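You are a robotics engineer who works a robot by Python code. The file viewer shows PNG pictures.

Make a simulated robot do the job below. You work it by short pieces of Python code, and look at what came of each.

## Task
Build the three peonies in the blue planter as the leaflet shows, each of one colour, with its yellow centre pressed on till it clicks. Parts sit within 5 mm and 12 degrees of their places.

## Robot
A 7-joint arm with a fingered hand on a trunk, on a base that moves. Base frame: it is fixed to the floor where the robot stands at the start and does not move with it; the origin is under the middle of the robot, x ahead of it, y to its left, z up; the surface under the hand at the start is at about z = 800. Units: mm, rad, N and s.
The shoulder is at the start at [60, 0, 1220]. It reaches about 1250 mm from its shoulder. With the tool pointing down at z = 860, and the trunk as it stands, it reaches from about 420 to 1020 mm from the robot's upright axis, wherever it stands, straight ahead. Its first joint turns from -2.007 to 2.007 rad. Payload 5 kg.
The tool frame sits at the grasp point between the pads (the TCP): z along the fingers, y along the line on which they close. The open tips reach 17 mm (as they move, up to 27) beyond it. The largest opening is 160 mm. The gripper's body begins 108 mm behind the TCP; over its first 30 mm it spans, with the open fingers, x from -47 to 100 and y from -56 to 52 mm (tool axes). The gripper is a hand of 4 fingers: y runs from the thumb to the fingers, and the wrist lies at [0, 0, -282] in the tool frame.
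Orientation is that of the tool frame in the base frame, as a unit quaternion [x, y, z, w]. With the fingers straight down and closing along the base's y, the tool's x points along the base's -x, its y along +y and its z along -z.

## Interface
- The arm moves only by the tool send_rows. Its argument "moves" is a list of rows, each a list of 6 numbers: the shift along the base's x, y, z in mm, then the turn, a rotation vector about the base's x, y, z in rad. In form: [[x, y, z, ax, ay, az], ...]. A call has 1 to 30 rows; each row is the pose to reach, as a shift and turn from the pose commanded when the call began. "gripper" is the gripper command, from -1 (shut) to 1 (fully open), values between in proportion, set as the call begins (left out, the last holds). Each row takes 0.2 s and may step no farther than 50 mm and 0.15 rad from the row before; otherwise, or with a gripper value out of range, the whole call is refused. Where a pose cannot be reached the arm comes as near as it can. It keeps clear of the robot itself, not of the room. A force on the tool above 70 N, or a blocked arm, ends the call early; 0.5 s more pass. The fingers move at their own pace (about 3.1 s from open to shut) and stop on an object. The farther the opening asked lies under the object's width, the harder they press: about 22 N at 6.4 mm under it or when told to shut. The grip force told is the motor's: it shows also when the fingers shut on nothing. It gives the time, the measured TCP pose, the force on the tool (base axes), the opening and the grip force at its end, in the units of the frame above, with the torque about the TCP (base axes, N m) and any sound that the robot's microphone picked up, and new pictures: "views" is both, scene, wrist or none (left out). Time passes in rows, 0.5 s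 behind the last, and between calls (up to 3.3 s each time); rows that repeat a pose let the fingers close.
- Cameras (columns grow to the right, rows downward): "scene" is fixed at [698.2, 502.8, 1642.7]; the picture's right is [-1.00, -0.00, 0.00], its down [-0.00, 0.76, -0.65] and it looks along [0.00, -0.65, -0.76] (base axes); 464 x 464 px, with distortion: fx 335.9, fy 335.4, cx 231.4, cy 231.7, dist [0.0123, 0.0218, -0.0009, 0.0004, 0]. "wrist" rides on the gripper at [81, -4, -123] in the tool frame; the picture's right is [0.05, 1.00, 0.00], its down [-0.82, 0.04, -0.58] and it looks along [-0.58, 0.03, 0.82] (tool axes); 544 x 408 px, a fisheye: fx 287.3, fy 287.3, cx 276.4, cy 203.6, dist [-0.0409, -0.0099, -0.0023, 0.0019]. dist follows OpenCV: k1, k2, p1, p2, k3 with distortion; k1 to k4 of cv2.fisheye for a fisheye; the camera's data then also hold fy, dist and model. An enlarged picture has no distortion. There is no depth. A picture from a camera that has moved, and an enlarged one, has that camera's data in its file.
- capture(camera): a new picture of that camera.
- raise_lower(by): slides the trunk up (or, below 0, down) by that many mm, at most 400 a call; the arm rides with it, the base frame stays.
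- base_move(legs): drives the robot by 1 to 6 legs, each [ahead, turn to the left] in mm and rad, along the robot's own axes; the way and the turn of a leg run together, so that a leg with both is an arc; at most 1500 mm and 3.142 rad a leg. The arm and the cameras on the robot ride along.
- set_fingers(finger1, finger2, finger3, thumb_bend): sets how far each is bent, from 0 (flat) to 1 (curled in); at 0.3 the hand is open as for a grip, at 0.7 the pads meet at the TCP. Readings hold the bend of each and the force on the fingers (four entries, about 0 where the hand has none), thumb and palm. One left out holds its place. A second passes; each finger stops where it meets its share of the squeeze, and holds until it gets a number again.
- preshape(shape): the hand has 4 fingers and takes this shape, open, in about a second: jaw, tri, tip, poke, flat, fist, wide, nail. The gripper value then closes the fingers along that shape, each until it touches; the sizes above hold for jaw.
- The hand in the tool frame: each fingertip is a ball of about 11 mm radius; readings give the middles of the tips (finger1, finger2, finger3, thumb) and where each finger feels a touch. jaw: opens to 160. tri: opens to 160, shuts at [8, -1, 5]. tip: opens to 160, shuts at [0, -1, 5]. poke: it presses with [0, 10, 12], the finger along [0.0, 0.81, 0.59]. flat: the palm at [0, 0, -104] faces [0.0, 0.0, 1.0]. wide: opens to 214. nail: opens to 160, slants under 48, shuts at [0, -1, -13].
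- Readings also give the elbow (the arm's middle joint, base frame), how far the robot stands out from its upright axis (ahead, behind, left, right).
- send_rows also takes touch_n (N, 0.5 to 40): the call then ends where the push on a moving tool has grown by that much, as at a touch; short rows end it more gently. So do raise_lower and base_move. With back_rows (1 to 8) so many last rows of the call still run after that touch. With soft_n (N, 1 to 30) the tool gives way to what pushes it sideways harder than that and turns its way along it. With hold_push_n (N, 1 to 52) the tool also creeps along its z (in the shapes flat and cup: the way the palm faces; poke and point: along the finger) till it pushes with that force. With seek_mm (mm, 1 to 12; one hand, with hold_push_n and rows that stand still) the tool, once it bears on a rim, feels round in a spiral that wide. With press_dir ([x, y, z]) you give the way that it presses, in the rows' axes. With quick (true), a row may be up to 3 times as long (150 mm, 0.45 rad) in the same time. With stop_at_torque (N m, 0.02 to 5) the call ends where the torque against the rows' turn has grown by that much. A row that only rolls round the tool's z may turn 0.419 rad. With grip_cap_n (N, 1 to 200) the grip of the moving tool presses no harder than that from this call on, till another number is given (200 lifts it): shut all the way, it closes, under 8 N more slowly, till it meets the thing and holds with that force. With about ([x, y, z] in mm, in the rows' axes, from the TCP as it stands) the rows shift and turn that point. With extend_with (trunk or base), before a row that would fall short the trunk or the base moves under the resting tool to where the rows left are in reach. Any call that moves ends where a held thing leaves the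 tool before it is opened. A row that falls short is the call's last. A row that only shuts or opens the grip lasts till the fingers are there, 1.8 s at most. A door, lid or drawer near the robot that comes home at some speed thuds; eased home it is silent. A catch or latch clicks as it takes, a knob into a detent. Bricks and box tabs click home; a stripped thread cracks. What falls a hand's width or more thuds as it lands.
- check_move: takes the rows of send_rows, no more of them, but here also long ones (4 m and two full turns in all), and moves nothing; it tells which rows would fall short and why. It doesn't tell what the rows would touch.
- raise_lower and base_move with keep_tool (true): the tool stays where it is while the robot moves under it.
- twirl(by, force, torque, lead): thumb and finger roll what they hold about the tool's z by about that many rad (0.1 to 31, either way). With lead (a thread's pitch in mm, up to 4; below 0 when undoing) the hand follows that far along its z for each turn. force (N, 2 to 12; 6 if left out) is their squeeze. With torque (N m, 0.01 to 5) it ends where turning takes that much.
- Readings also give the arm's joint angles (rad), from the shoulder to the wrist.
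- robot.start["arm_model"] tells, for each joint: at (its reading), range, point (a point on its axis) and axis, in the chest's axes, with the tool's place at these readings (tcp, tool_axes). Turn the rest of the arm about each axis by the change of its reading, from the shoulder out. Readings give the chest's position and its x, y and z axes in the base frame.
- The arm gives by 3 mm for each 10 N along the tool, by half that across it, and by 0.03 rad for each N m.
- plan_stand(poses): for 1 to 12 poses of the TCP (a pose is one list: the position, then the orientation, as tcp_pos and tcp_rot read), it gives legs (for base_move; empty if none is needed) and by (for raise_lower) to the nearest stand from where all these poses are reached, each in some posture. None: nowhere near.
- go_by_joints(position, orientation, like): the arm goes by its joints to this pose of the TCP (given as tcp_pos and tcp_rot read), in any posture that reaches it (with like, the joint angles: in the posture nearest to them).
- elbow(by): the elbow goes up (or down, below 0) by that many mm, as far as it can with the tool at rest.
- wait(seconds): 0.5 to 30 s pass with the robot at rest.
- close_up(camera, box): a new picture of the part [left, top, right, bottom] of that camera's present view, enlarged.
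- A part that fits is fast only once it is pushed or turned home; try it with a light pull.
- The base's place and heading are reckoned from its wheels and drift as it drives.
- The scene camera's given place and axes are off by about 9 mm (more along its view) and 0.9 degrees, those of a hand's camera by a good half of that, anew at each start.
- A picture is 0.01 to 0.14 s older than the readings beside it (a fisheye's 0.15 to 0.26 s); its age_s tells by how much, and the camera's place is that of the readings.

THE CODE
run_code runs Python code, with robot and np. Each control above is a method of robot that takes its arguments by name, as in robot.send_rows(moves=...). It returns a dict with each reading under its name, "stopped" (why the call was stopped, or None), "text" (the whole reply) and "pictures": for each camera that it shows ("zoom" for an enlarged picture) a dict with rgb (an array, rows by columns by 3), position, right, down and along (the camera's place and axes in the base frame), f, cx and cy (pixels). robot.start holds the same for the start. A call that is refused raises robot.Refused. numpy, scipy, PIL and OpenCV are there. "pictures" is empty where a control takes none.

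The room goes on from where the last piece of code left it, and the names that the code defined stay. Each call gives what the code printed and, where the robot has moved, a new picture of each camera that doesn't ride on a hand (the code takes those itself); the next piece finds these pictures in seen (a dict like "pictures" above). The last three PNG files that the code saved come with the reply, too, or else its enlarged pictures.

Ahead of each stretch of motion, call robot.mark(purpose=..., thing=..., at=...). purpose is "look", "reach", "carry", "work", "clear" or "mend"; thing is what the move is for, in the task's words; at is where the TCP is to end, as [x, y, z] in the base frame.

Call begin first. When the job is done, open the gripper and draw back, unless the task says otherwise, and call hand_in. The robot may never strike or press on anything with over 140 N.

Request:
begin()

```text
The code runs in /workdir/runs/start0.
clock: 0.0
tcp_pos: [482.1, -376.9, 1124.6]
tcp_rot: [0.001, 1.0, 0.0, -0.002]
contact_force: [0.2, 0.0, 0.2]
wrist_torque: [0.03, 0.02, -0.01]
gripper_width: 160.0
gripper_force: 0.0
shape: jaw
bend: [0.3, 0.3, 0.3, 0.3]
finger forces: [0.1, 0.0, 0.0, 0.0, 0.0, 0.0]
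fingertips: [[30.8, 89.5, 7.7], [0.0, 89.7, 7.5], [-30.3, 90.1, 7.2], [-0.5, -92.7, 4.1]]
joint angles: [1.087, 0.281, 0.414, 2.049, -0.157, 0.824, -2.152]
elbow: [157.0, -150.8, 1691.9]
trunk travel left (down, up): [-575.0, 415.0]
robot x, y, heading: [-4.1, -2.0, 0.001]
stands out: [552.0, 309.0, 350.0, 485.0]
chest position: [17.5, -15.1, 1224.2]
chest axes: [[0.9999, -0.0004, -0.014], [0.0006, 0.9999, 0.0123], [0.014, -0.0123, 0.9998]]
at 0 s; pictures: scene
```

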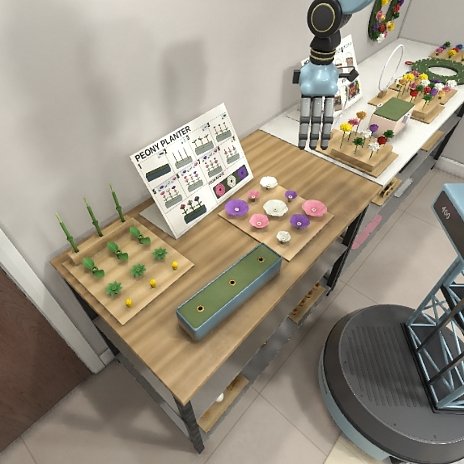

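```python
from PIL import Image
import numpy as np, json
print(robot.start.keys())
print({k:v for k,v in robot.start.items() if k not in ('pictures','text')})
sc=robot.start['pictures']['scene']
print({k:v for k,v in sc.items() if k!='rgb'})
r=robot.close_up(camera='scene',box=[120,95,260,235])
z=r['pictures']['zoom']; print({k:v for k,v in z.items() if k!='rgb'}, z['rgb'].shape)
Image.fromarray(z['rgb']).save('leaf.png')
r=robot.close_up(camera='scene',box=[45,180,205,340])
z=r['pictures']['zoom']
Image.fromarray(z['rgb']).save('b1.png')
r=robot.close_up(camera='scene',box=[210,150,340,280])
z=r['pictures']['zoom']
Image.fromarray(z['rgb']).save('b2.png')
```

```text
dict_keys(['stopped', 'text', 'clock', 'tcp_pos', 'tcp_rot', 'contact_force', 'wrist_torque', 'gripper_width', 'gripper_force', 'shape', 'bend', 'finger forces', 'fingertips', 'joint angles', 'elbow', 'trunk travel left (down, up)', 'robot x, y, heading', 'stands out', 'chest position', 'chest axes', 'pictures', 'arm_model'])
{'stopped': None, 'clock': 0.0, 'tcp_pos': [482.1, -376.9, 1124.6], 'tcp_rot': [0.001, 1.0, 0.0, -0.002], 'contact_force': [0.2, 0.0, 0.2], 'wrist_torque': [0.03, 0.02, -0.01], 'gripper_width': 160.0, 'gripper_force': 0.0, 'shape': 'jaw', 'bend': [0.3, 0.3, 0.3, 0.3], 'finger forces': [0.1, 0.0, 0.0, 0.0, 0.0, 0.0], 'fingertips': [[30.8, 89.5, 7.7], [0.0, 89.7, 7.5], [-30.3, 90.1, 7.2], [-0.5, -92.7, 4.1]], 'joint angles': [1.087, 0.281, 0.414, 2.049, -0.157, 0.824, -2.152], 'elbow': [157.0, -150.8, 1691.9], 'trunk travel left (down, up)': [-575.0, 415.0], 'robot x, y, heading': [-4.1, -2.0, 0.001], 'stands out': [552.0, 309.0, 350.0, 485.0], 'chest position': [17.5, -15.1, 1224.2], 'chest axes': [[0.9999, -0.0004, -0.014], [0.0006, 0.9999, 0.0123], [0.014, -0.0123, 0.9998]], 'arm_model':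 {'at': [1.08717, 0.28135, 0.41452, 2.04937, -0.15743, 0.8231, -2.15112], 'range': [[-1.95477, 1.95477], [-0.31416, 2.70526], [-2.56563, 2.56563], [0.03491, 2.56563], [-2.86234, 2.86234], [-2.00713, 2.00713], [-3.00197, 3.00197]], 'point': [[44.4, 13.7, -103.9], [43.0, 14.9, -3.9], [60.3, -20.1, 140.7], [133.9, -127.5, 467.8], [246.4, -210.2, 403.7], [443.6, -341.8, 198.7], [445.3, -343.6, 128.8]], 'axis': [[0.014, -0.0123, -0.9998], [0.8853, 0.465, 0.0067], [0.1156, -0.2339, 0.9654], [0.6289, 0.7695, 0.1111], [0.6292, -0.4198, -0.6541], [0.5495, 0.8354, -0.0076], [0.0248, -0.0254, -0.9994]], 'slides': [False, False, False, False, False, False, False], 'tcp': [450.6, -348.9, -82.8], 'tool_axes': [[-0.9997, 0.001, -0.0249], [0.0016, 0.9997, -0.0253], [0.0248, -0.0254, -0.9994]]}}
{'position': array([ 698.2,  502.8, 1642.7]), 'right': array([-1.    , -0.0036,  0.    ]), 'down': array([-0.0027,  0.756 , -0.6545]), 'along': array([ 0.0023, -0.6545, -0.7561]), 'f': 335.9, 'cx': 231.4, 'cy': 231.7, 'fy': 335.4, 'dist': array([ 0.0123,  0.0218, -0.0009,  0.0004,  0.    ]), 'model': 'radial', 'age_s': 0.04}
{'position': array([ 698.2,  502.8, 1642.7]), 'right': array([-1.    , -0.0036,  0.    ]), 'down': array([-0.0027,  0.756 , -0.6545]), 'along': array([ 0.0023, -0.6545, -0.7561]), 'f': 1114.6, 'cx': 369.1, 'cy': 452.6, 'age_s': 0.04} (464, 464, 3)
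at 0 s; pictures: leaf.png, b1.png, b2.png
```

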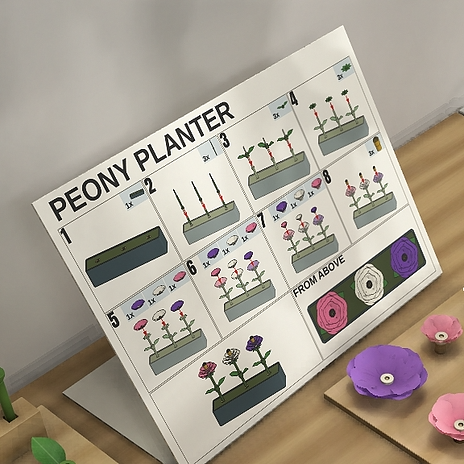

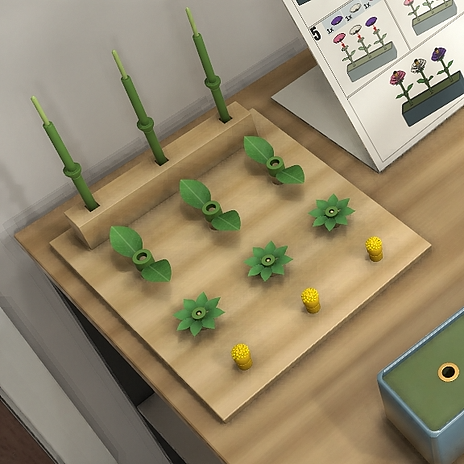

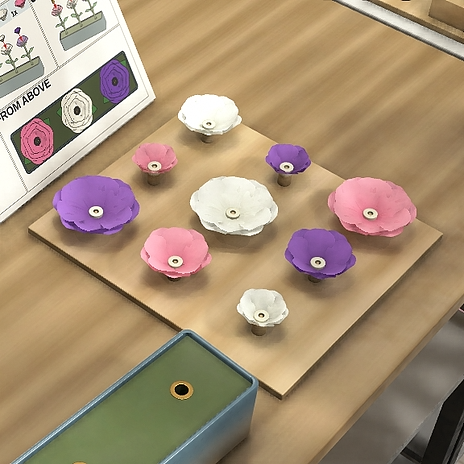

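```python
def zoom(cam,box,name=None,scale=2):
    r=robot.close_up(camera=cam,box=box)
    z=r['pictures']['zoom']
    if name:
        im=Image.fromarray(z['rgb'])
        im=im.resize((int(im.width*scale),int(im.height*scale)),Image.LANCZOS)
        im.save(name)
    return z
zl1=zoom('scene',[130,135,200,205],'l1.png')
zl2=zoom('scene',[178,105,248,175],'l2.png')
zl3=zoom('scene',[150,165,225,240],'l3.png')
```

```text
at 0 s; pictures: l1.png, l2.png, l3.png
```

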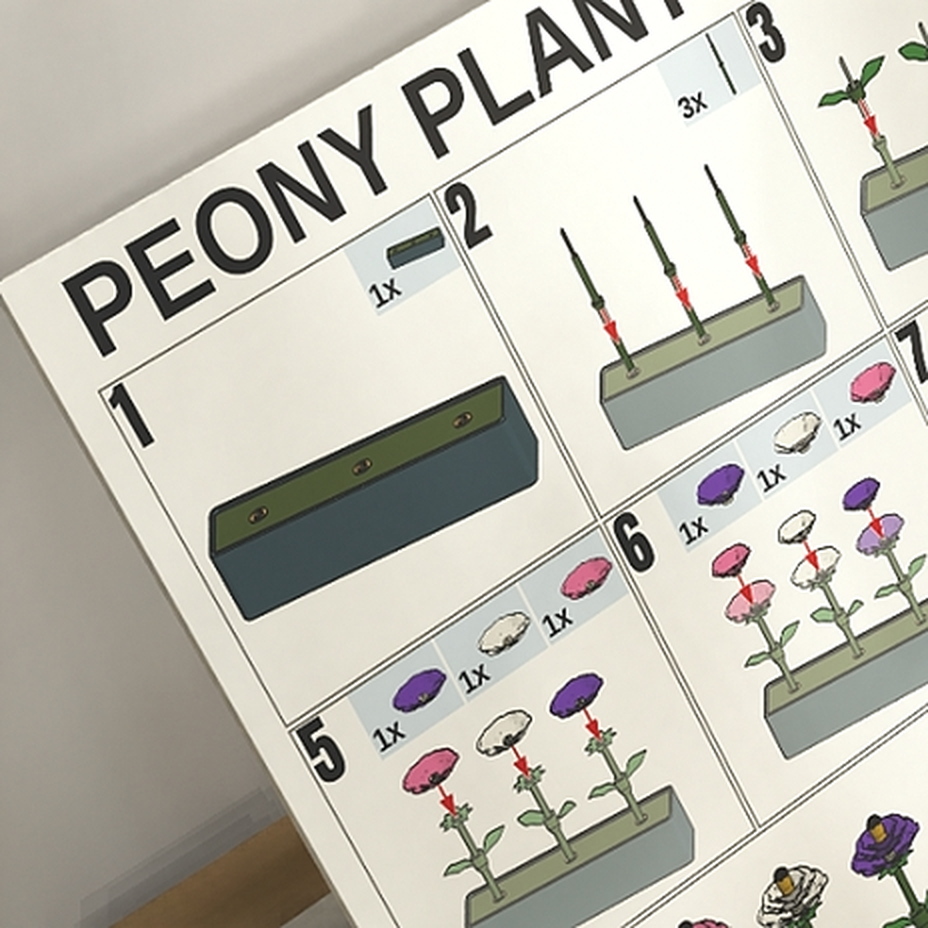

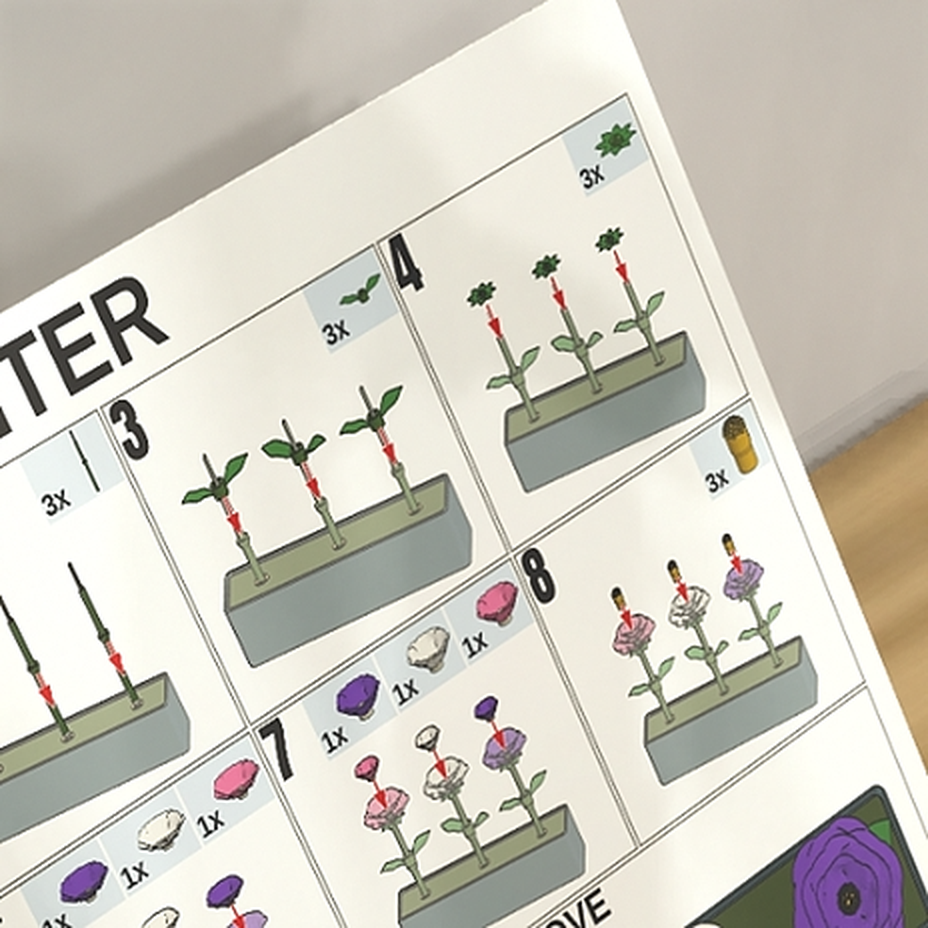

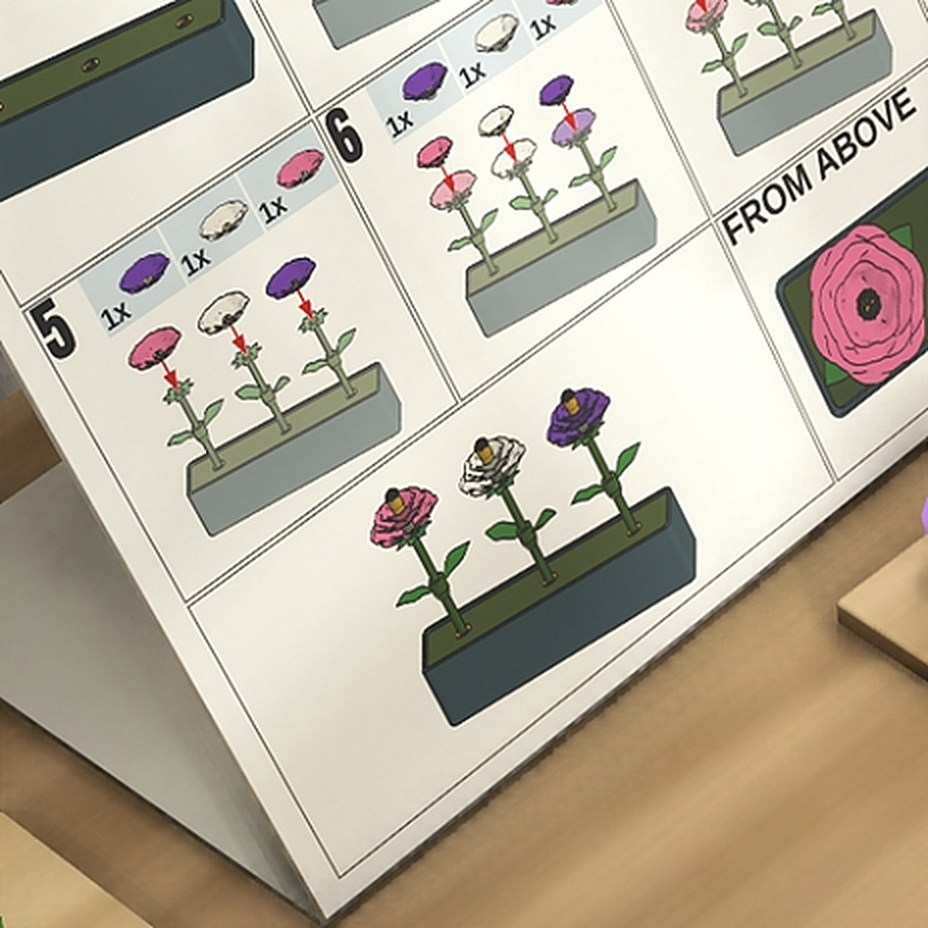

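```python
zl4=zoom('scene',[203,155,258,210],'l4.png')
r=robot.capture(camera='wrist')
w=r['pictures']['wrist']
print({k:v for k,v in w.items() if k!='rgb'})
Image.fromarray(w['rgb']).resize((1088,816),Image.LANCZOS).save('w.png')
zp=zoom('scene',[170,235,290,355],'pl.png')
```

```text
{'position': array([ 401.7, -380. , 1247. ]), 'right': array([-0.051 ,  0.9987, -0.001 ]), 'down': array([0.8175, 0.0424, 0.5744]), 'along': array([ 0.5737,  0.0285, -0.8186]), 'f': 287.3, 'cx': 276.4, 'cy': 203.6, 'fy': 287.3, 'dist': array([-0.0409, -0.0099, -0.0023,  0.0019]), 'model': 'fisheye', 'age_s': 0.175}
at 0 s; pictures: l4.png, w.png, pl.png
```

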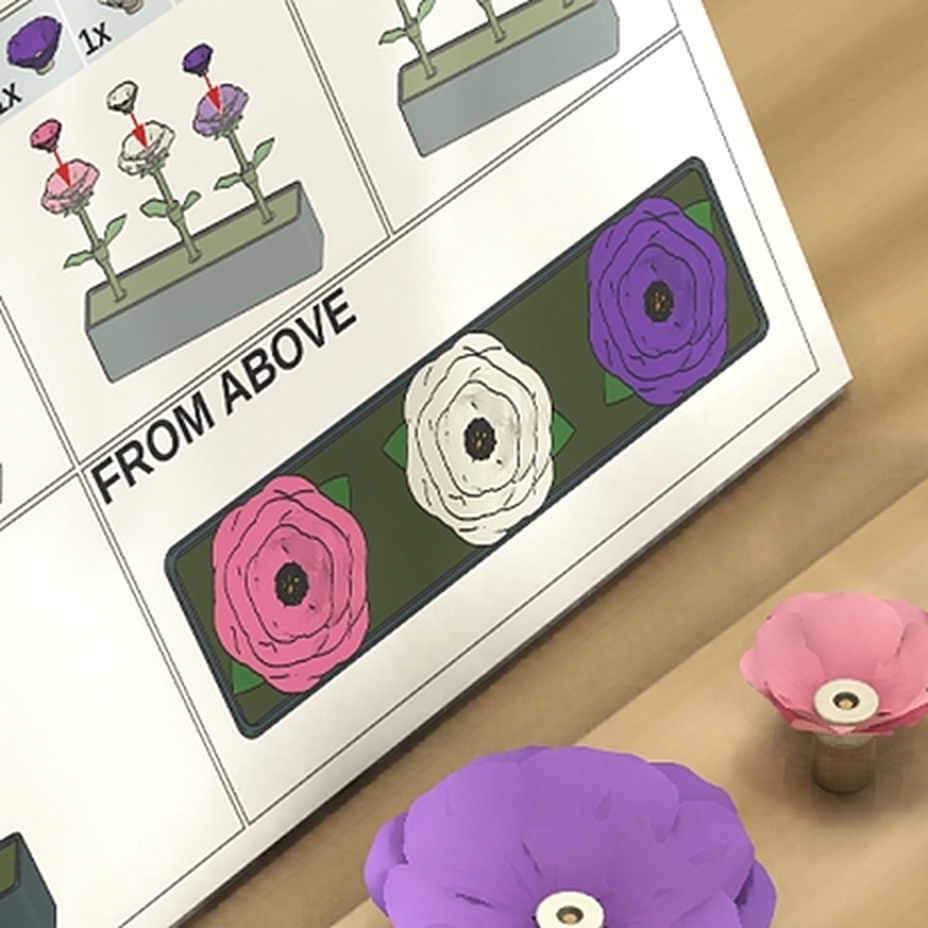

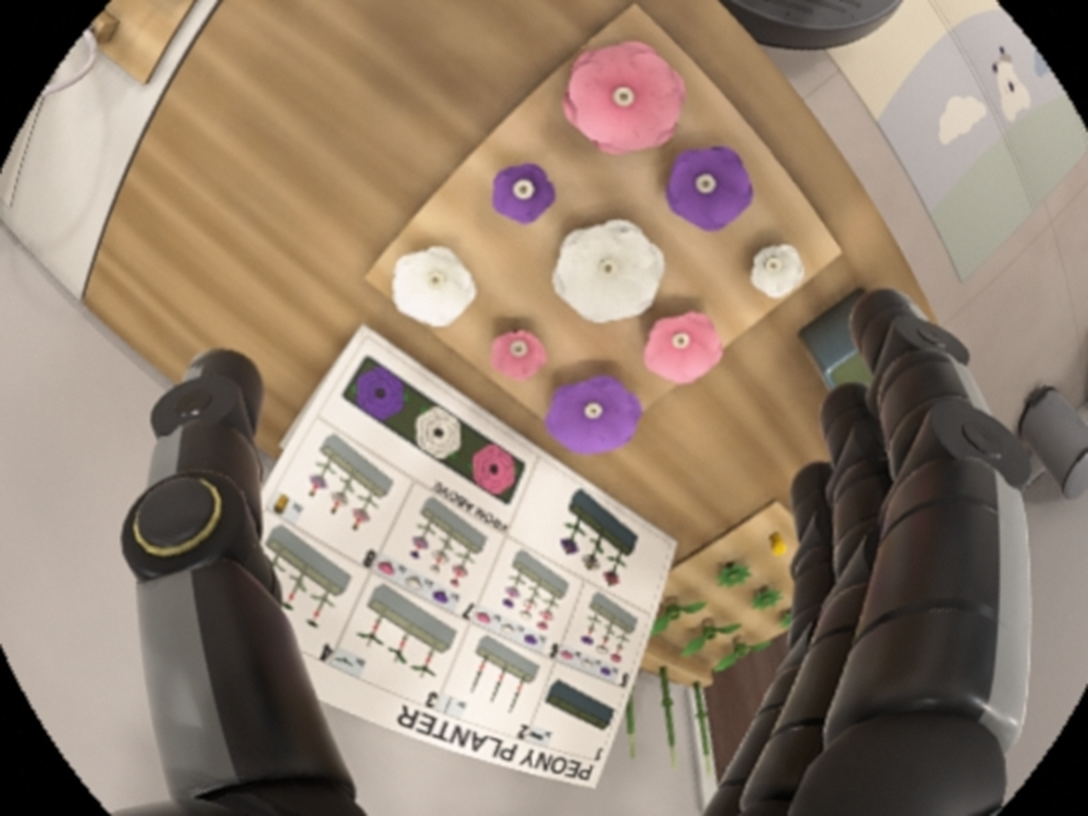

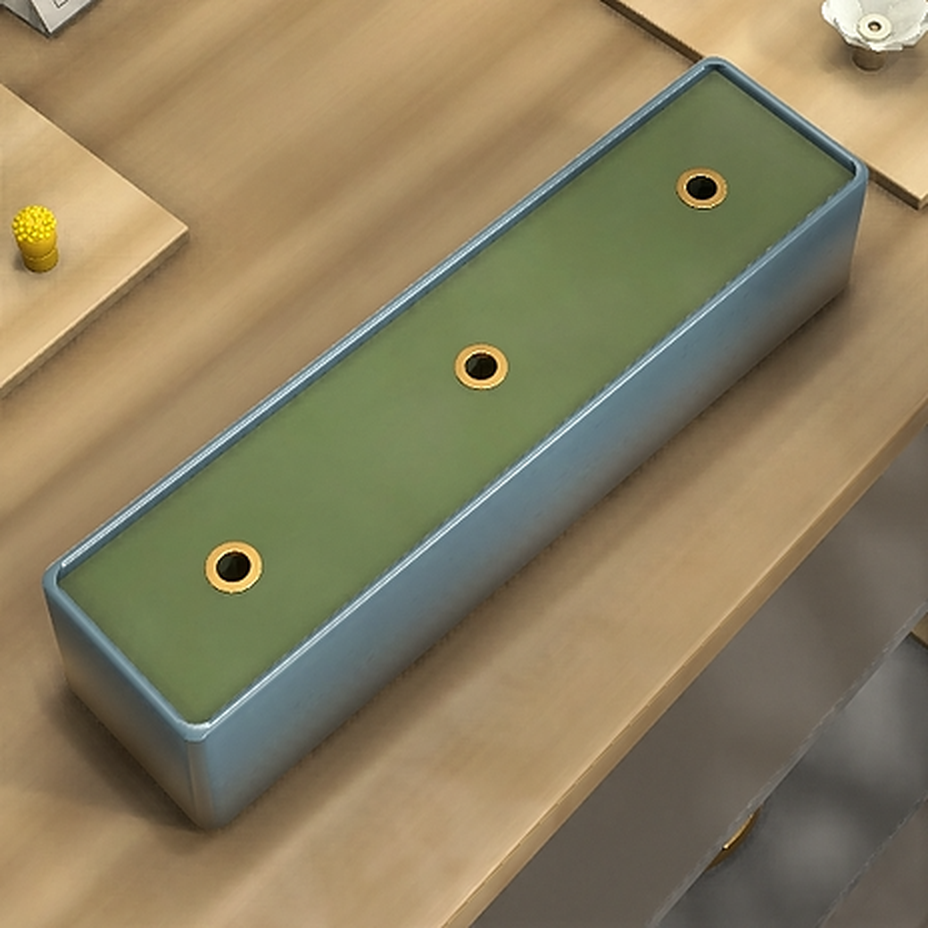

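```python
zw1=zoom('wrist',[165,170,275,260],'w1.png')
print({k:v for k,v in zw1.items() if k!='rgb'}, zw1['rgb'].shape)
zw2=zoom('wrist',[262,235,337,300],'w2.png')
zw3=zoom('wrist',[155,280,245,350],'w3.png')
for n in ['w1','w2','w3']:
    Image.open(n+'.png').rotate(180).save(n+'.png')
```

```text
{'position': array([ 401.7, -380. , 1247. ]), 'right': array([-0.051 ,  0.9987, -0.001 ]), 'down': array([0.8175, 0.0424, 0.5744]), 'along': array([ 0.5737,  0.0285, -0.8186]), 'f': 1316.8, 'cx': 550.1, 'cy': 214.7, 'age_s': 0.175} (544, 544, 3)
at 0 s; pictures: w1.png, w2.png, w3.png
```

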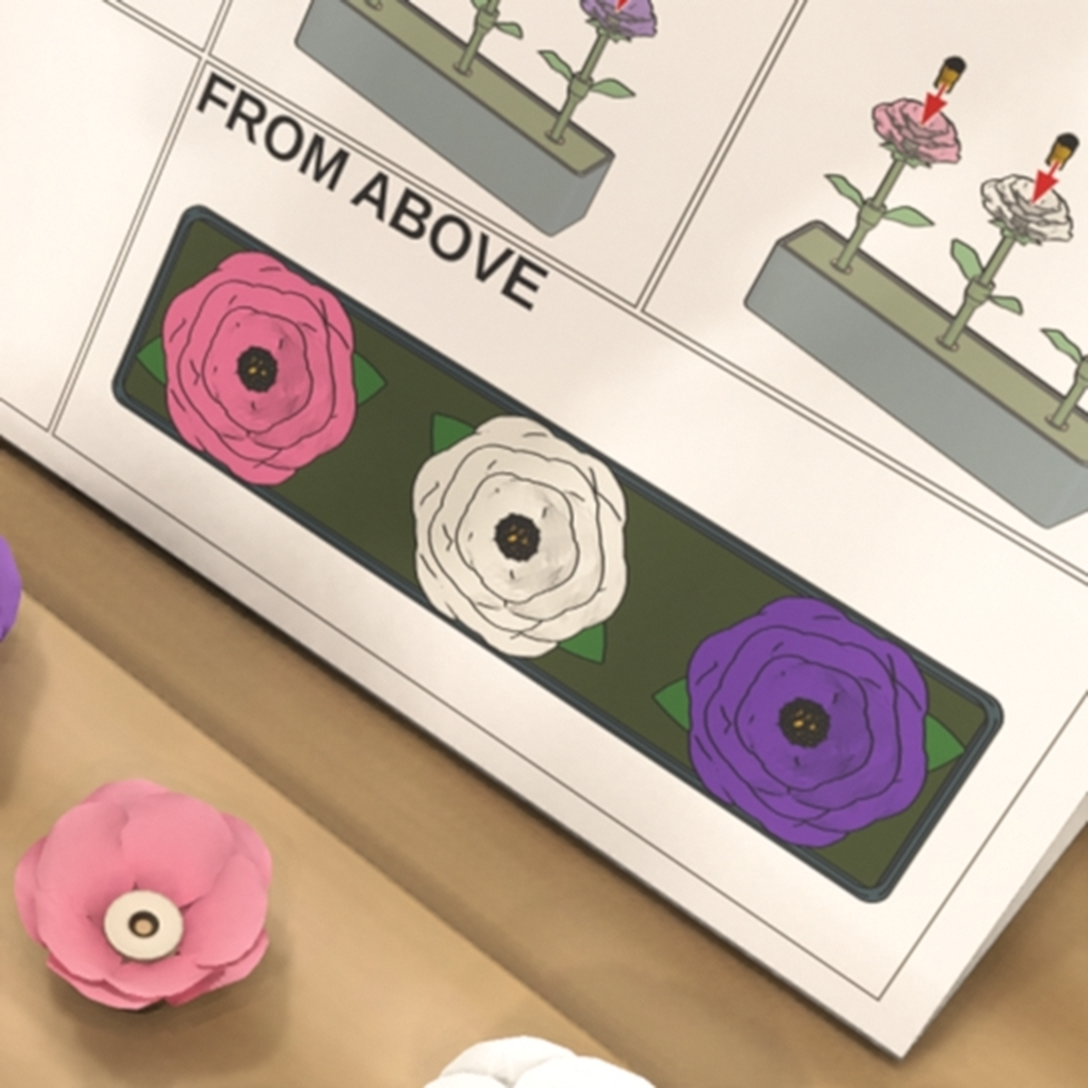

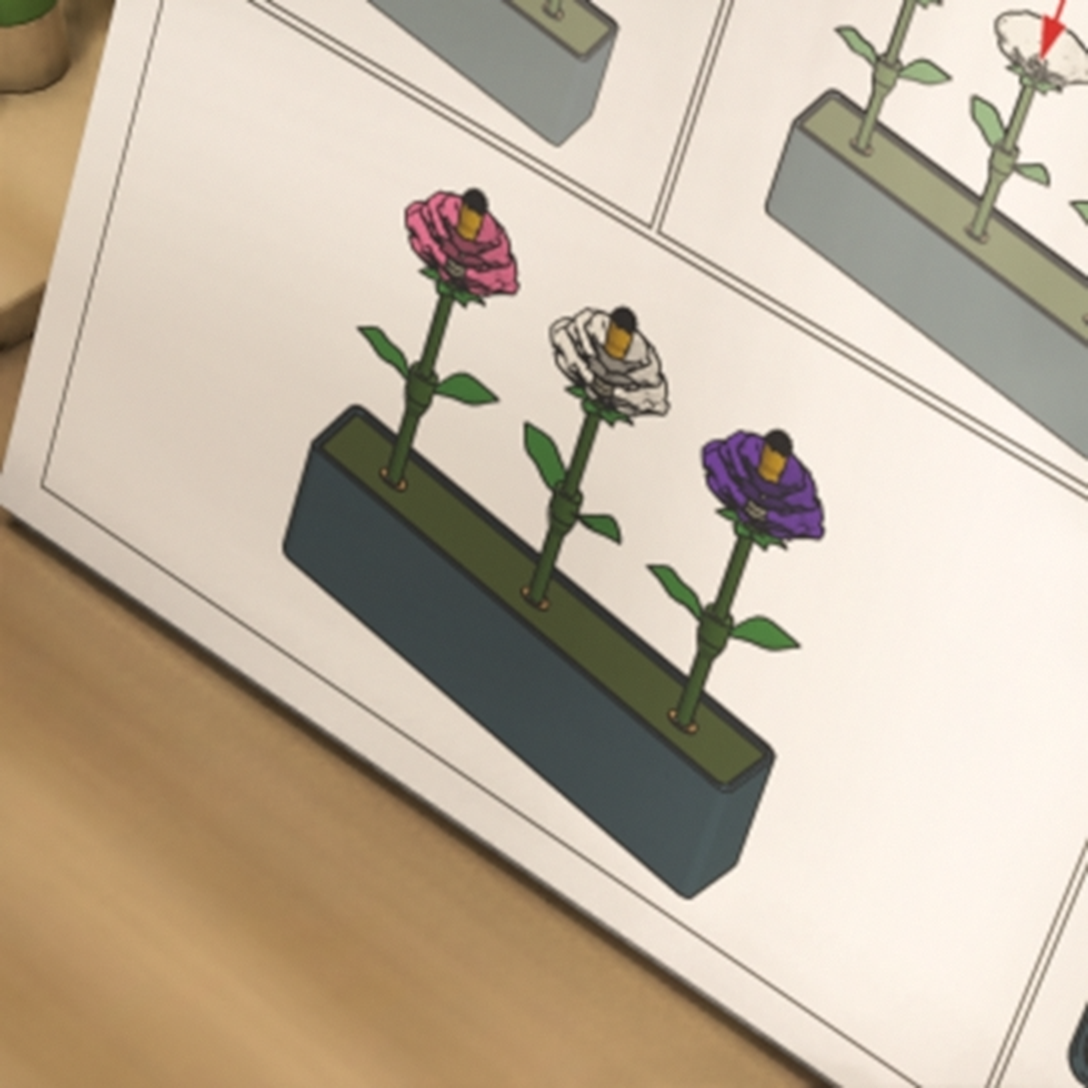

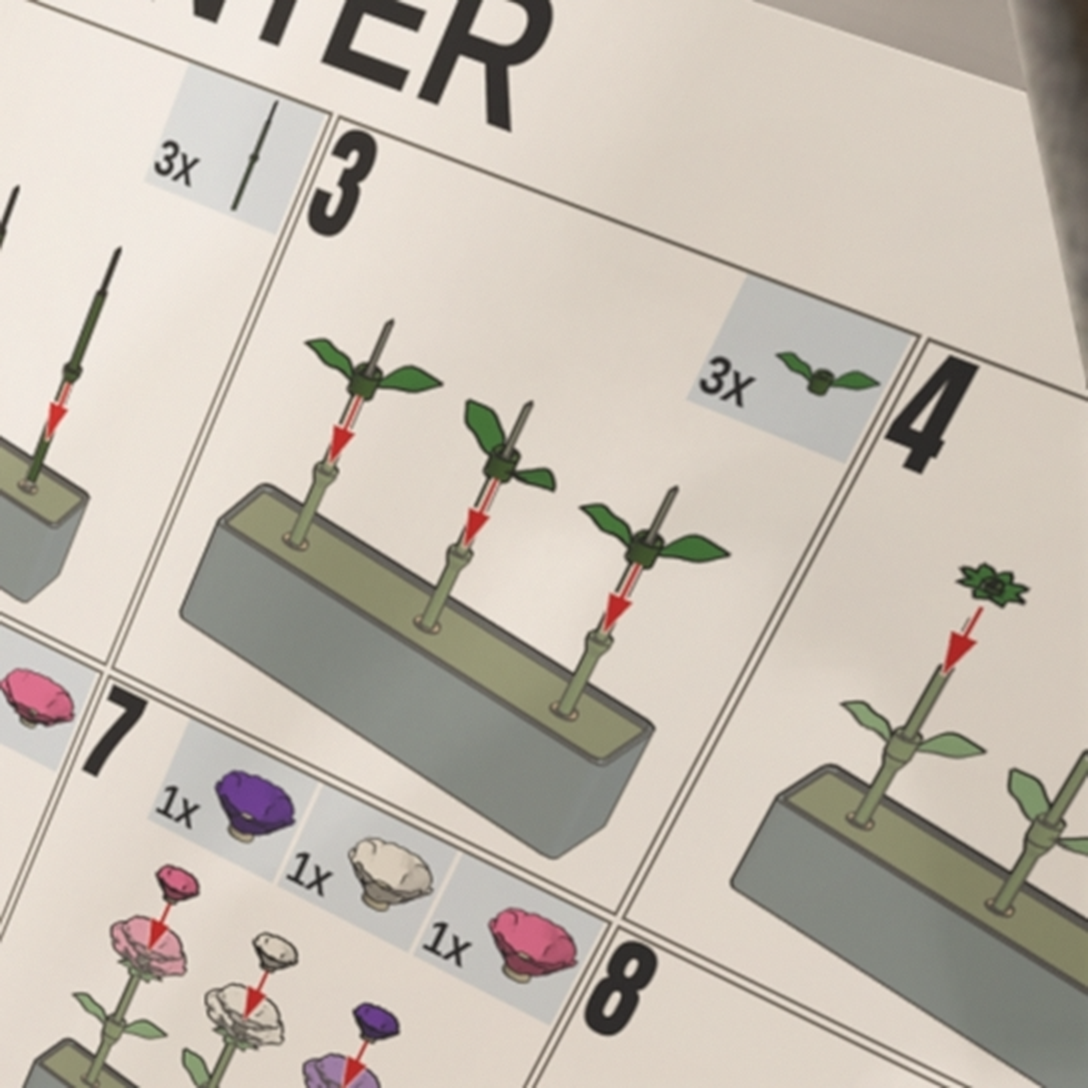

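```python
import cv2
from scipy.spatial.transform import Rotation as Rot
np.set_printoptions(precision=2,suppress=True,linewidth=160)
def ray(p,u,v):
    if 'model' in p and p.get('model')=='fisheye':
        K=np.array([[p['f'],0,p['cx']],[0,p['fy'],p['cy']],[0,0,1.]])
        x,y=cv2.fisheye.undistortPoints(np.array([[[u,v]]],float),K,np.array(p['dist'],float))[0,0]
    elif 'dist' in p:
        K=np.array([[p['f'],0,p['cx']],[0,p['fy'],p['cy']],[0,0,1.]])
        x,y=cv2.undistortPoints(np.array([[[u,v]]],float),K,np.array(p['dist'],float))[0,0]
    else:
        x,y=(u-p['cx'])/p['f'],(v-p['cy'])/p['f']
    d=np.array(p['along'])+x*np.array(p['right'])+y*np.array(p['down'])
    return np.array(p['position'],float),d/np.linalg.norm(d)
def onz(p,u,v,z):
    o,d=ray(p,u,v); return o+d*(z-o[2])/d[2]
def proj(p,X):
    X=np.atleast_2d(X)-np.array(p['position'])
    c=np.stack([X@p['right'],X@p['down'],X@p['along']],1)
    if p.get('model')=='fisheye':
        K=np.array([[p['f'],0,p['cx']],[0,p['fy'],p['cy']],[0,0,1.]])
        return cv2.fisheye.projectPoints(c[None],np.zeros(3),np.zeros(3),K,np.array(p['dist'],float))[0][0].squeeze()
    if 'dist' in p:
        K=np.array([[p['f'],0,p['cx']],[0,p['fy'],p['cy']],[0,0,1.]])
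        return cv2.projectPoints(c,np.zeros(3),np.zeros(3),K,np.array(p['dist'],float))[0][:,0].squeeze()
    return np.stack([p['cx']+p['f']*c[:,0]/c[:,2],p['cy']+p['f']*c[:,1]/c[:,2]],1).squeeze()
def tri(rays):
    A=np.zeros((3,3));b=np.zeros(3)
    for o,d in rays:
        M=np.eye(3)-np.outer(d,d);A+=M;b+=M@o
    X=np.linalg.solve(A,b)
    return X,[float(np.linalg.norm(np.cross(X-o,d))) for o,d in rays]
zs1=zoom('scene',[50,180,130,260],'s1.png')
zs2=zoom('scene',[75,220,155,300],'s2.png')
zs3=zoom('scene',[105,235,185,315],'s3.png')
```

```text
at 0 s; pictures: s1.png, s2.png, s3.png
```

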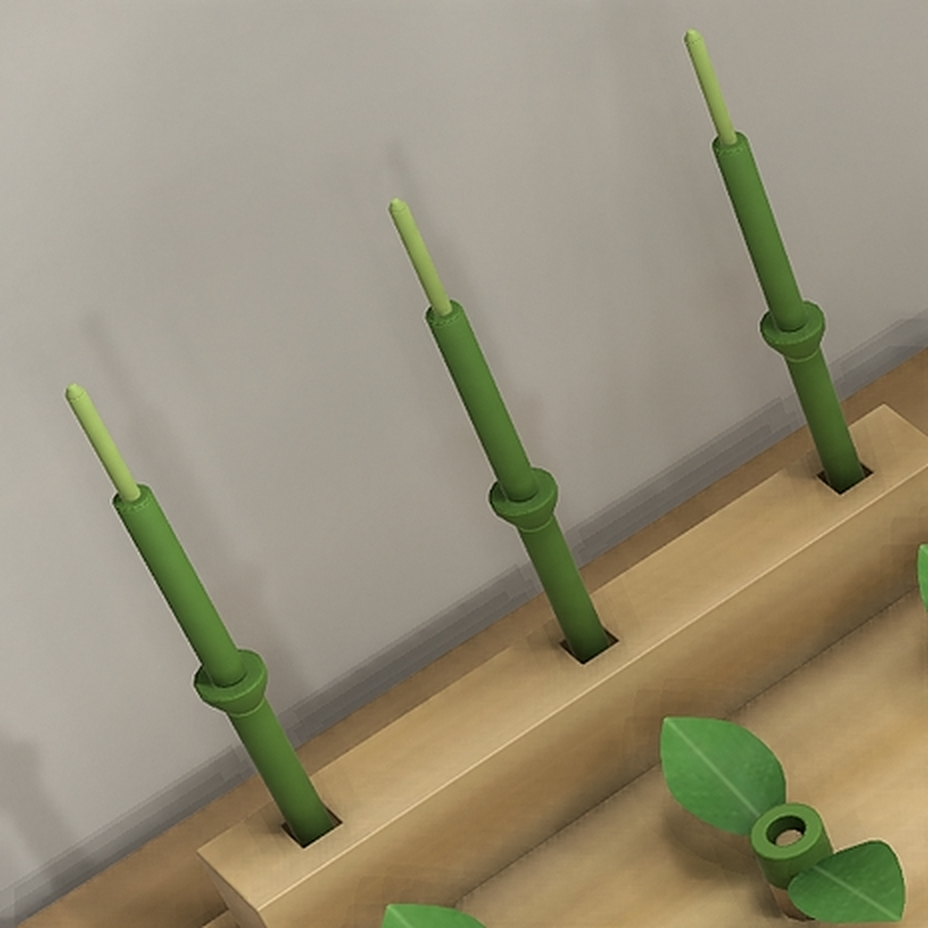

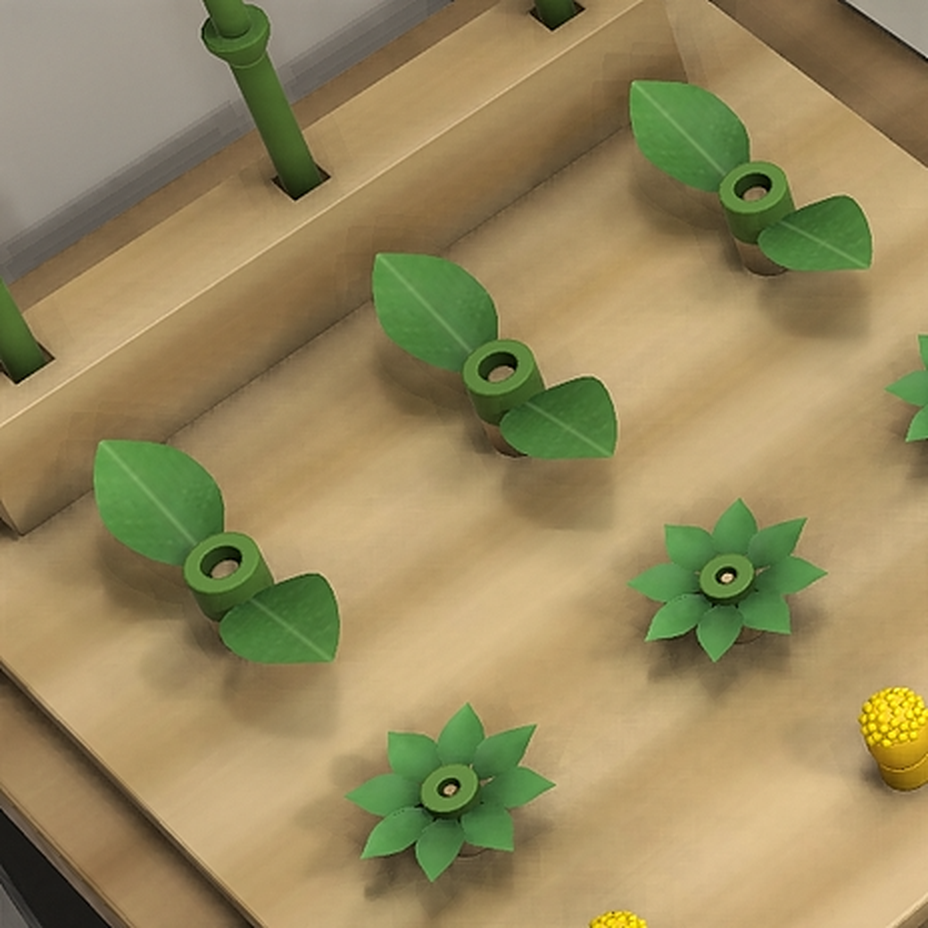

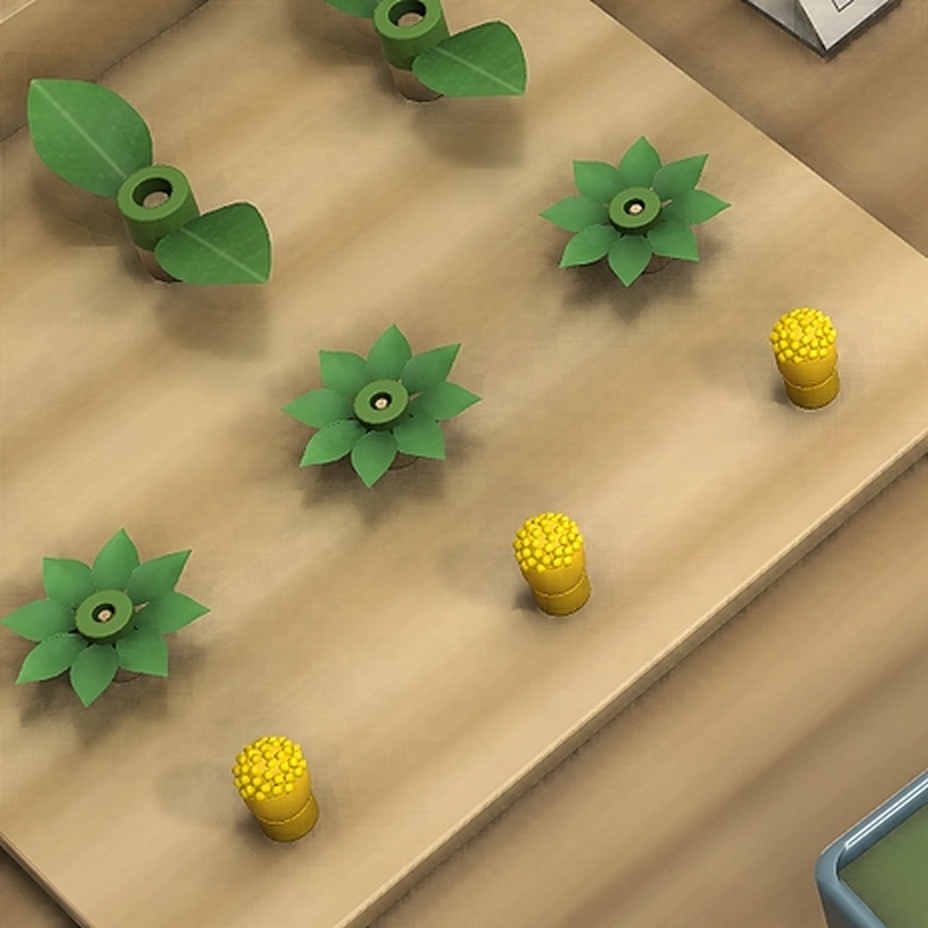

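```python
zs4=zoom('scene',[220,165,300,245],'s4.png')
zs5=zoom('scene',[255,175,335,255],'s5.png')
zw4=zoom('wrist',[185,10,425,235],'w4.png')
```

```text
at 0 s; pictures: s4.png, s5.png, w4.png
```

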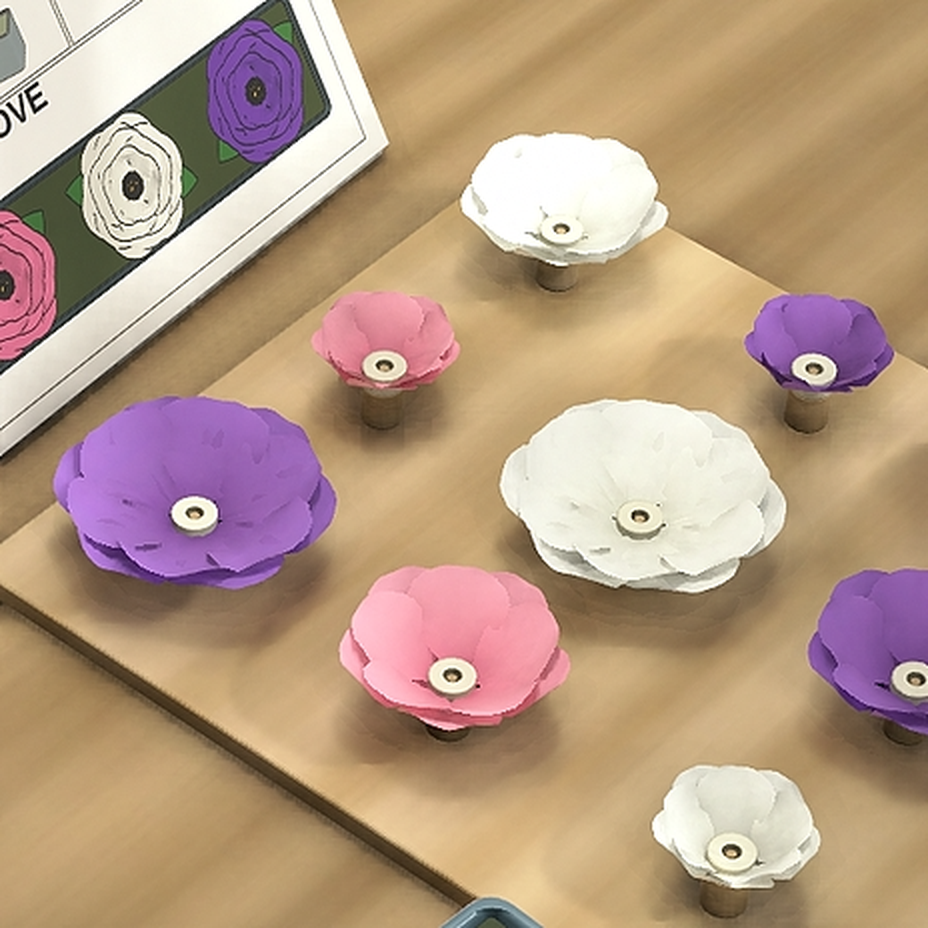

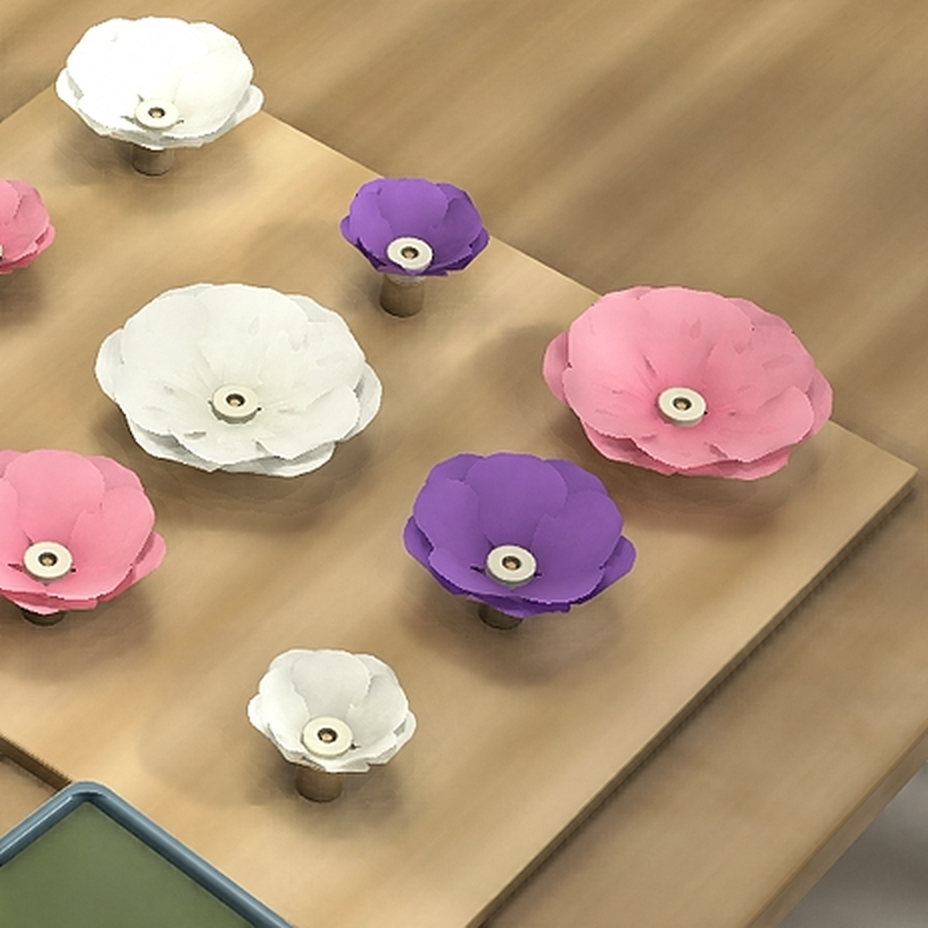

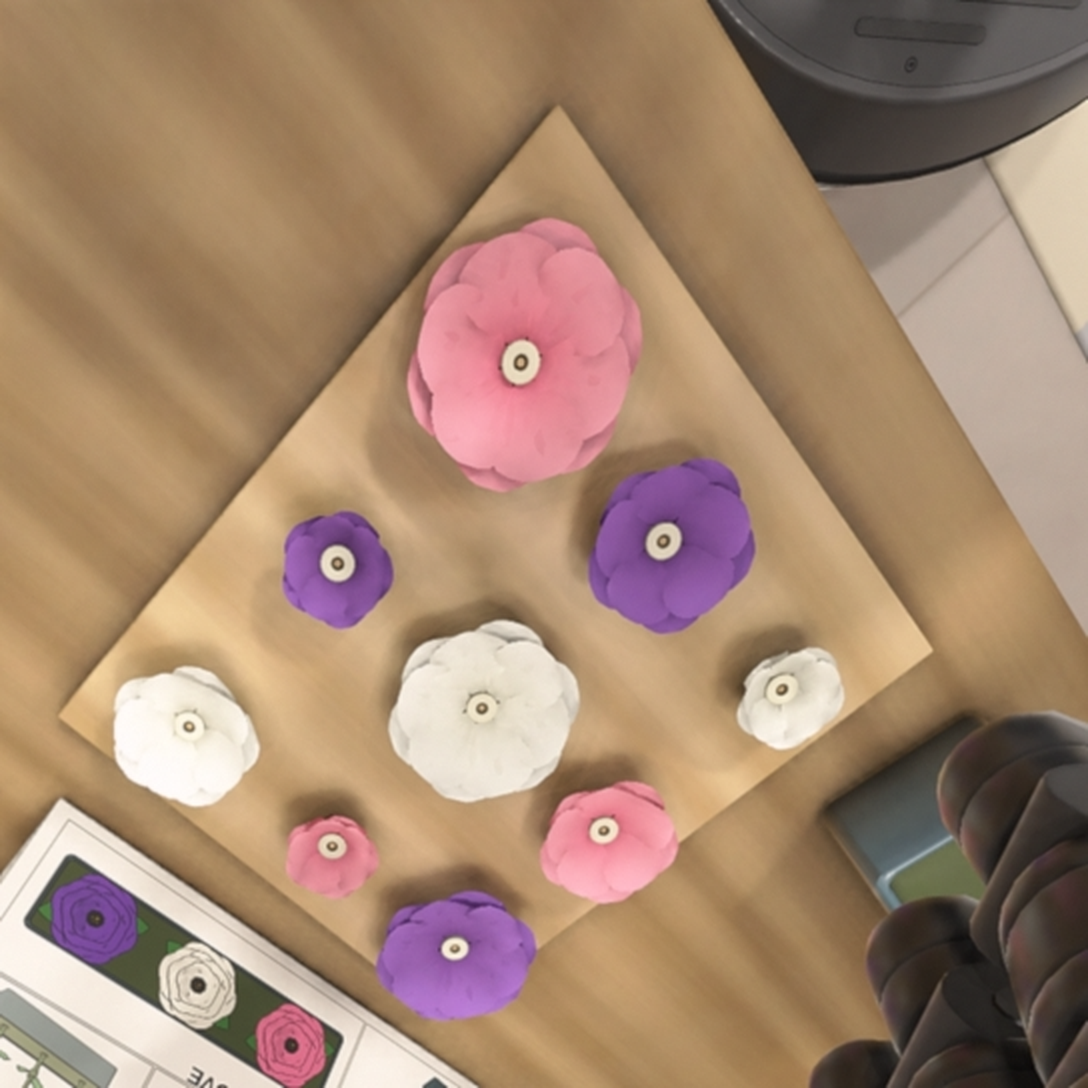

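```python
def R2(p,X,Y,s=2): return ray(p,(X+.5)/s-.5,(Y+.5)/s-.5)
def Z2(p,X,Y,z,s=2): return onz(p,(X+.5)/s-.5,(Y+.5)/s-.5,z)
obs={'Lpink':[(zs5,681,404),(zw4,520,362)],
'Mpurple':[(zs5,511,563),(zw4,663,541)],
'Swhite':[(zs5,326,735),(zw4,781,689)],
'Spurple':[(zs5,409,252),(zw4,337,563)],
'Lwhite':[(zs5,234,401),(zw4,482,707)],
'Mpink':[(zs4,452,675),(zw4,604,830)],
'Mwhite':[(zs4,561,229),(zw4,189,725)],
'Spink':[(zs4,384,365),(zw4,332,846)],
'Lpurple':[(zs4,194,513),(zw4,454,947)],
'c1':[(zs5,917,469),(zw4,559,105)]}
P0={}
for k,o in obs.items():
    X,e=tri([R2(*a) for a in o]);P0[k]=X;print(k,X,np.round(e,1))
for z in (850,860,870,880):
    print(z,[Z2(zp,*a,z) for a in [(234,566),(481,366),(701,188)]])
print('planter top corner/bottom', Z2(zp,207,828,800), Z2(zp,850,280,800),Z2(zp,68,683,800))
print('board1', Z2(zp,188,232,810))
for nm,p,pts,z in [('leaf',zs2,[(223,562),(499,366),(753,186)],850),('sepal',zs3,[(105,613),(381,401),(635,207)],835),('cen base',zs3,[(293,818),(565,593),(813,387)],810),('stem',zs1,[(312,826),(590,642),(845,474)],850)]:
    print(nm,[Z2(p,*a,z) for a in pts])
```

```text
Lpink [ 420.12 -324.68  807.02] [6. 6.]
Mpurple [ 481.65 -254.83  813.47] [6.6 6.6]
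Swhite [ 542.04 -186.98  818.06] [6.8 6.8]
Spurple [ 496.83 -393.86  808.  ] [9.3 9.3]
Lwhite [ 557.41 -323.47  813.45] [9.2 9.2]
Mpink [ 616.93 -255.06  818.62] [9.3 9.3]
Mwhite [ 572.34 -461.41  810.41] [12.1 12.1]
Spink [ 632.22 -391.37  816.07] [11.9 11.9]
Lpurple [ 691.13 -323.51  818.86] [11.3 11.3]
c1 [ 342.3  -319.07  783.16] [3.4 3.4]
850 [array([781.07,  80.69, 850.  ]), array([697.92,   1.46, 850.  ]), array([615.15, -77.34, 850.  ])]
860 [array([780.02,  86.01, 860.  ]), array([697.92,   7.79, 860.  ]), array([616.2 , -70.02, 860.  ])]
870 [array([778.98,  91.34, 870.  ]), array([697.93,  14.11, 870.  ]), array([617.24, -62.7 , 870.  ])]
880 [array([777.93,  96.66, 880.  ]), array([697.93,  20.44, 880.  ]), array([618.29, -55.39, 880.  ])]
planter top corner/bottom [789.09 150.8  800.  ] [554.22 -69.88 800.  ] [841.05  99.15 800.  ]
board1 [812.5  -84.67 810.  ]
leaf [array([1090.45,  -43.4 ,  850.  ]), array([1036.16, -104.24,  850.  ]), array([ 982.03, -164.73,  850.  ])]
sepal [array([1025.83,   11.33,  835.  ]), array([971.01, -50.13, 835.  ]), array([ 916.18, -111.19,  835.  ])]
cen base [array([978.19,  52.22, 810.  ]), array([923.12, -10.03, 810.  ]), array([868.55, -72.01, 810.  ])]
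stem [array([1158.09, -105.1 ,  850.  ]), array([1102.77, -167.03,  850.  ]), array([1047.87, -228.12,  850.  ])]
at 0 s; pictures: none, as the robot has not moved
```

```python
zb=zoom('scene',[164,164,464,464],'base.png')
zw5=zoom('wrist',[300,235,410,390],'w5.png')
zw6=zoom('wrist',[130,155,350,400],'w6.png')
```

```text
at 0 s; pictures: base.png, w5.png, w6.png
```

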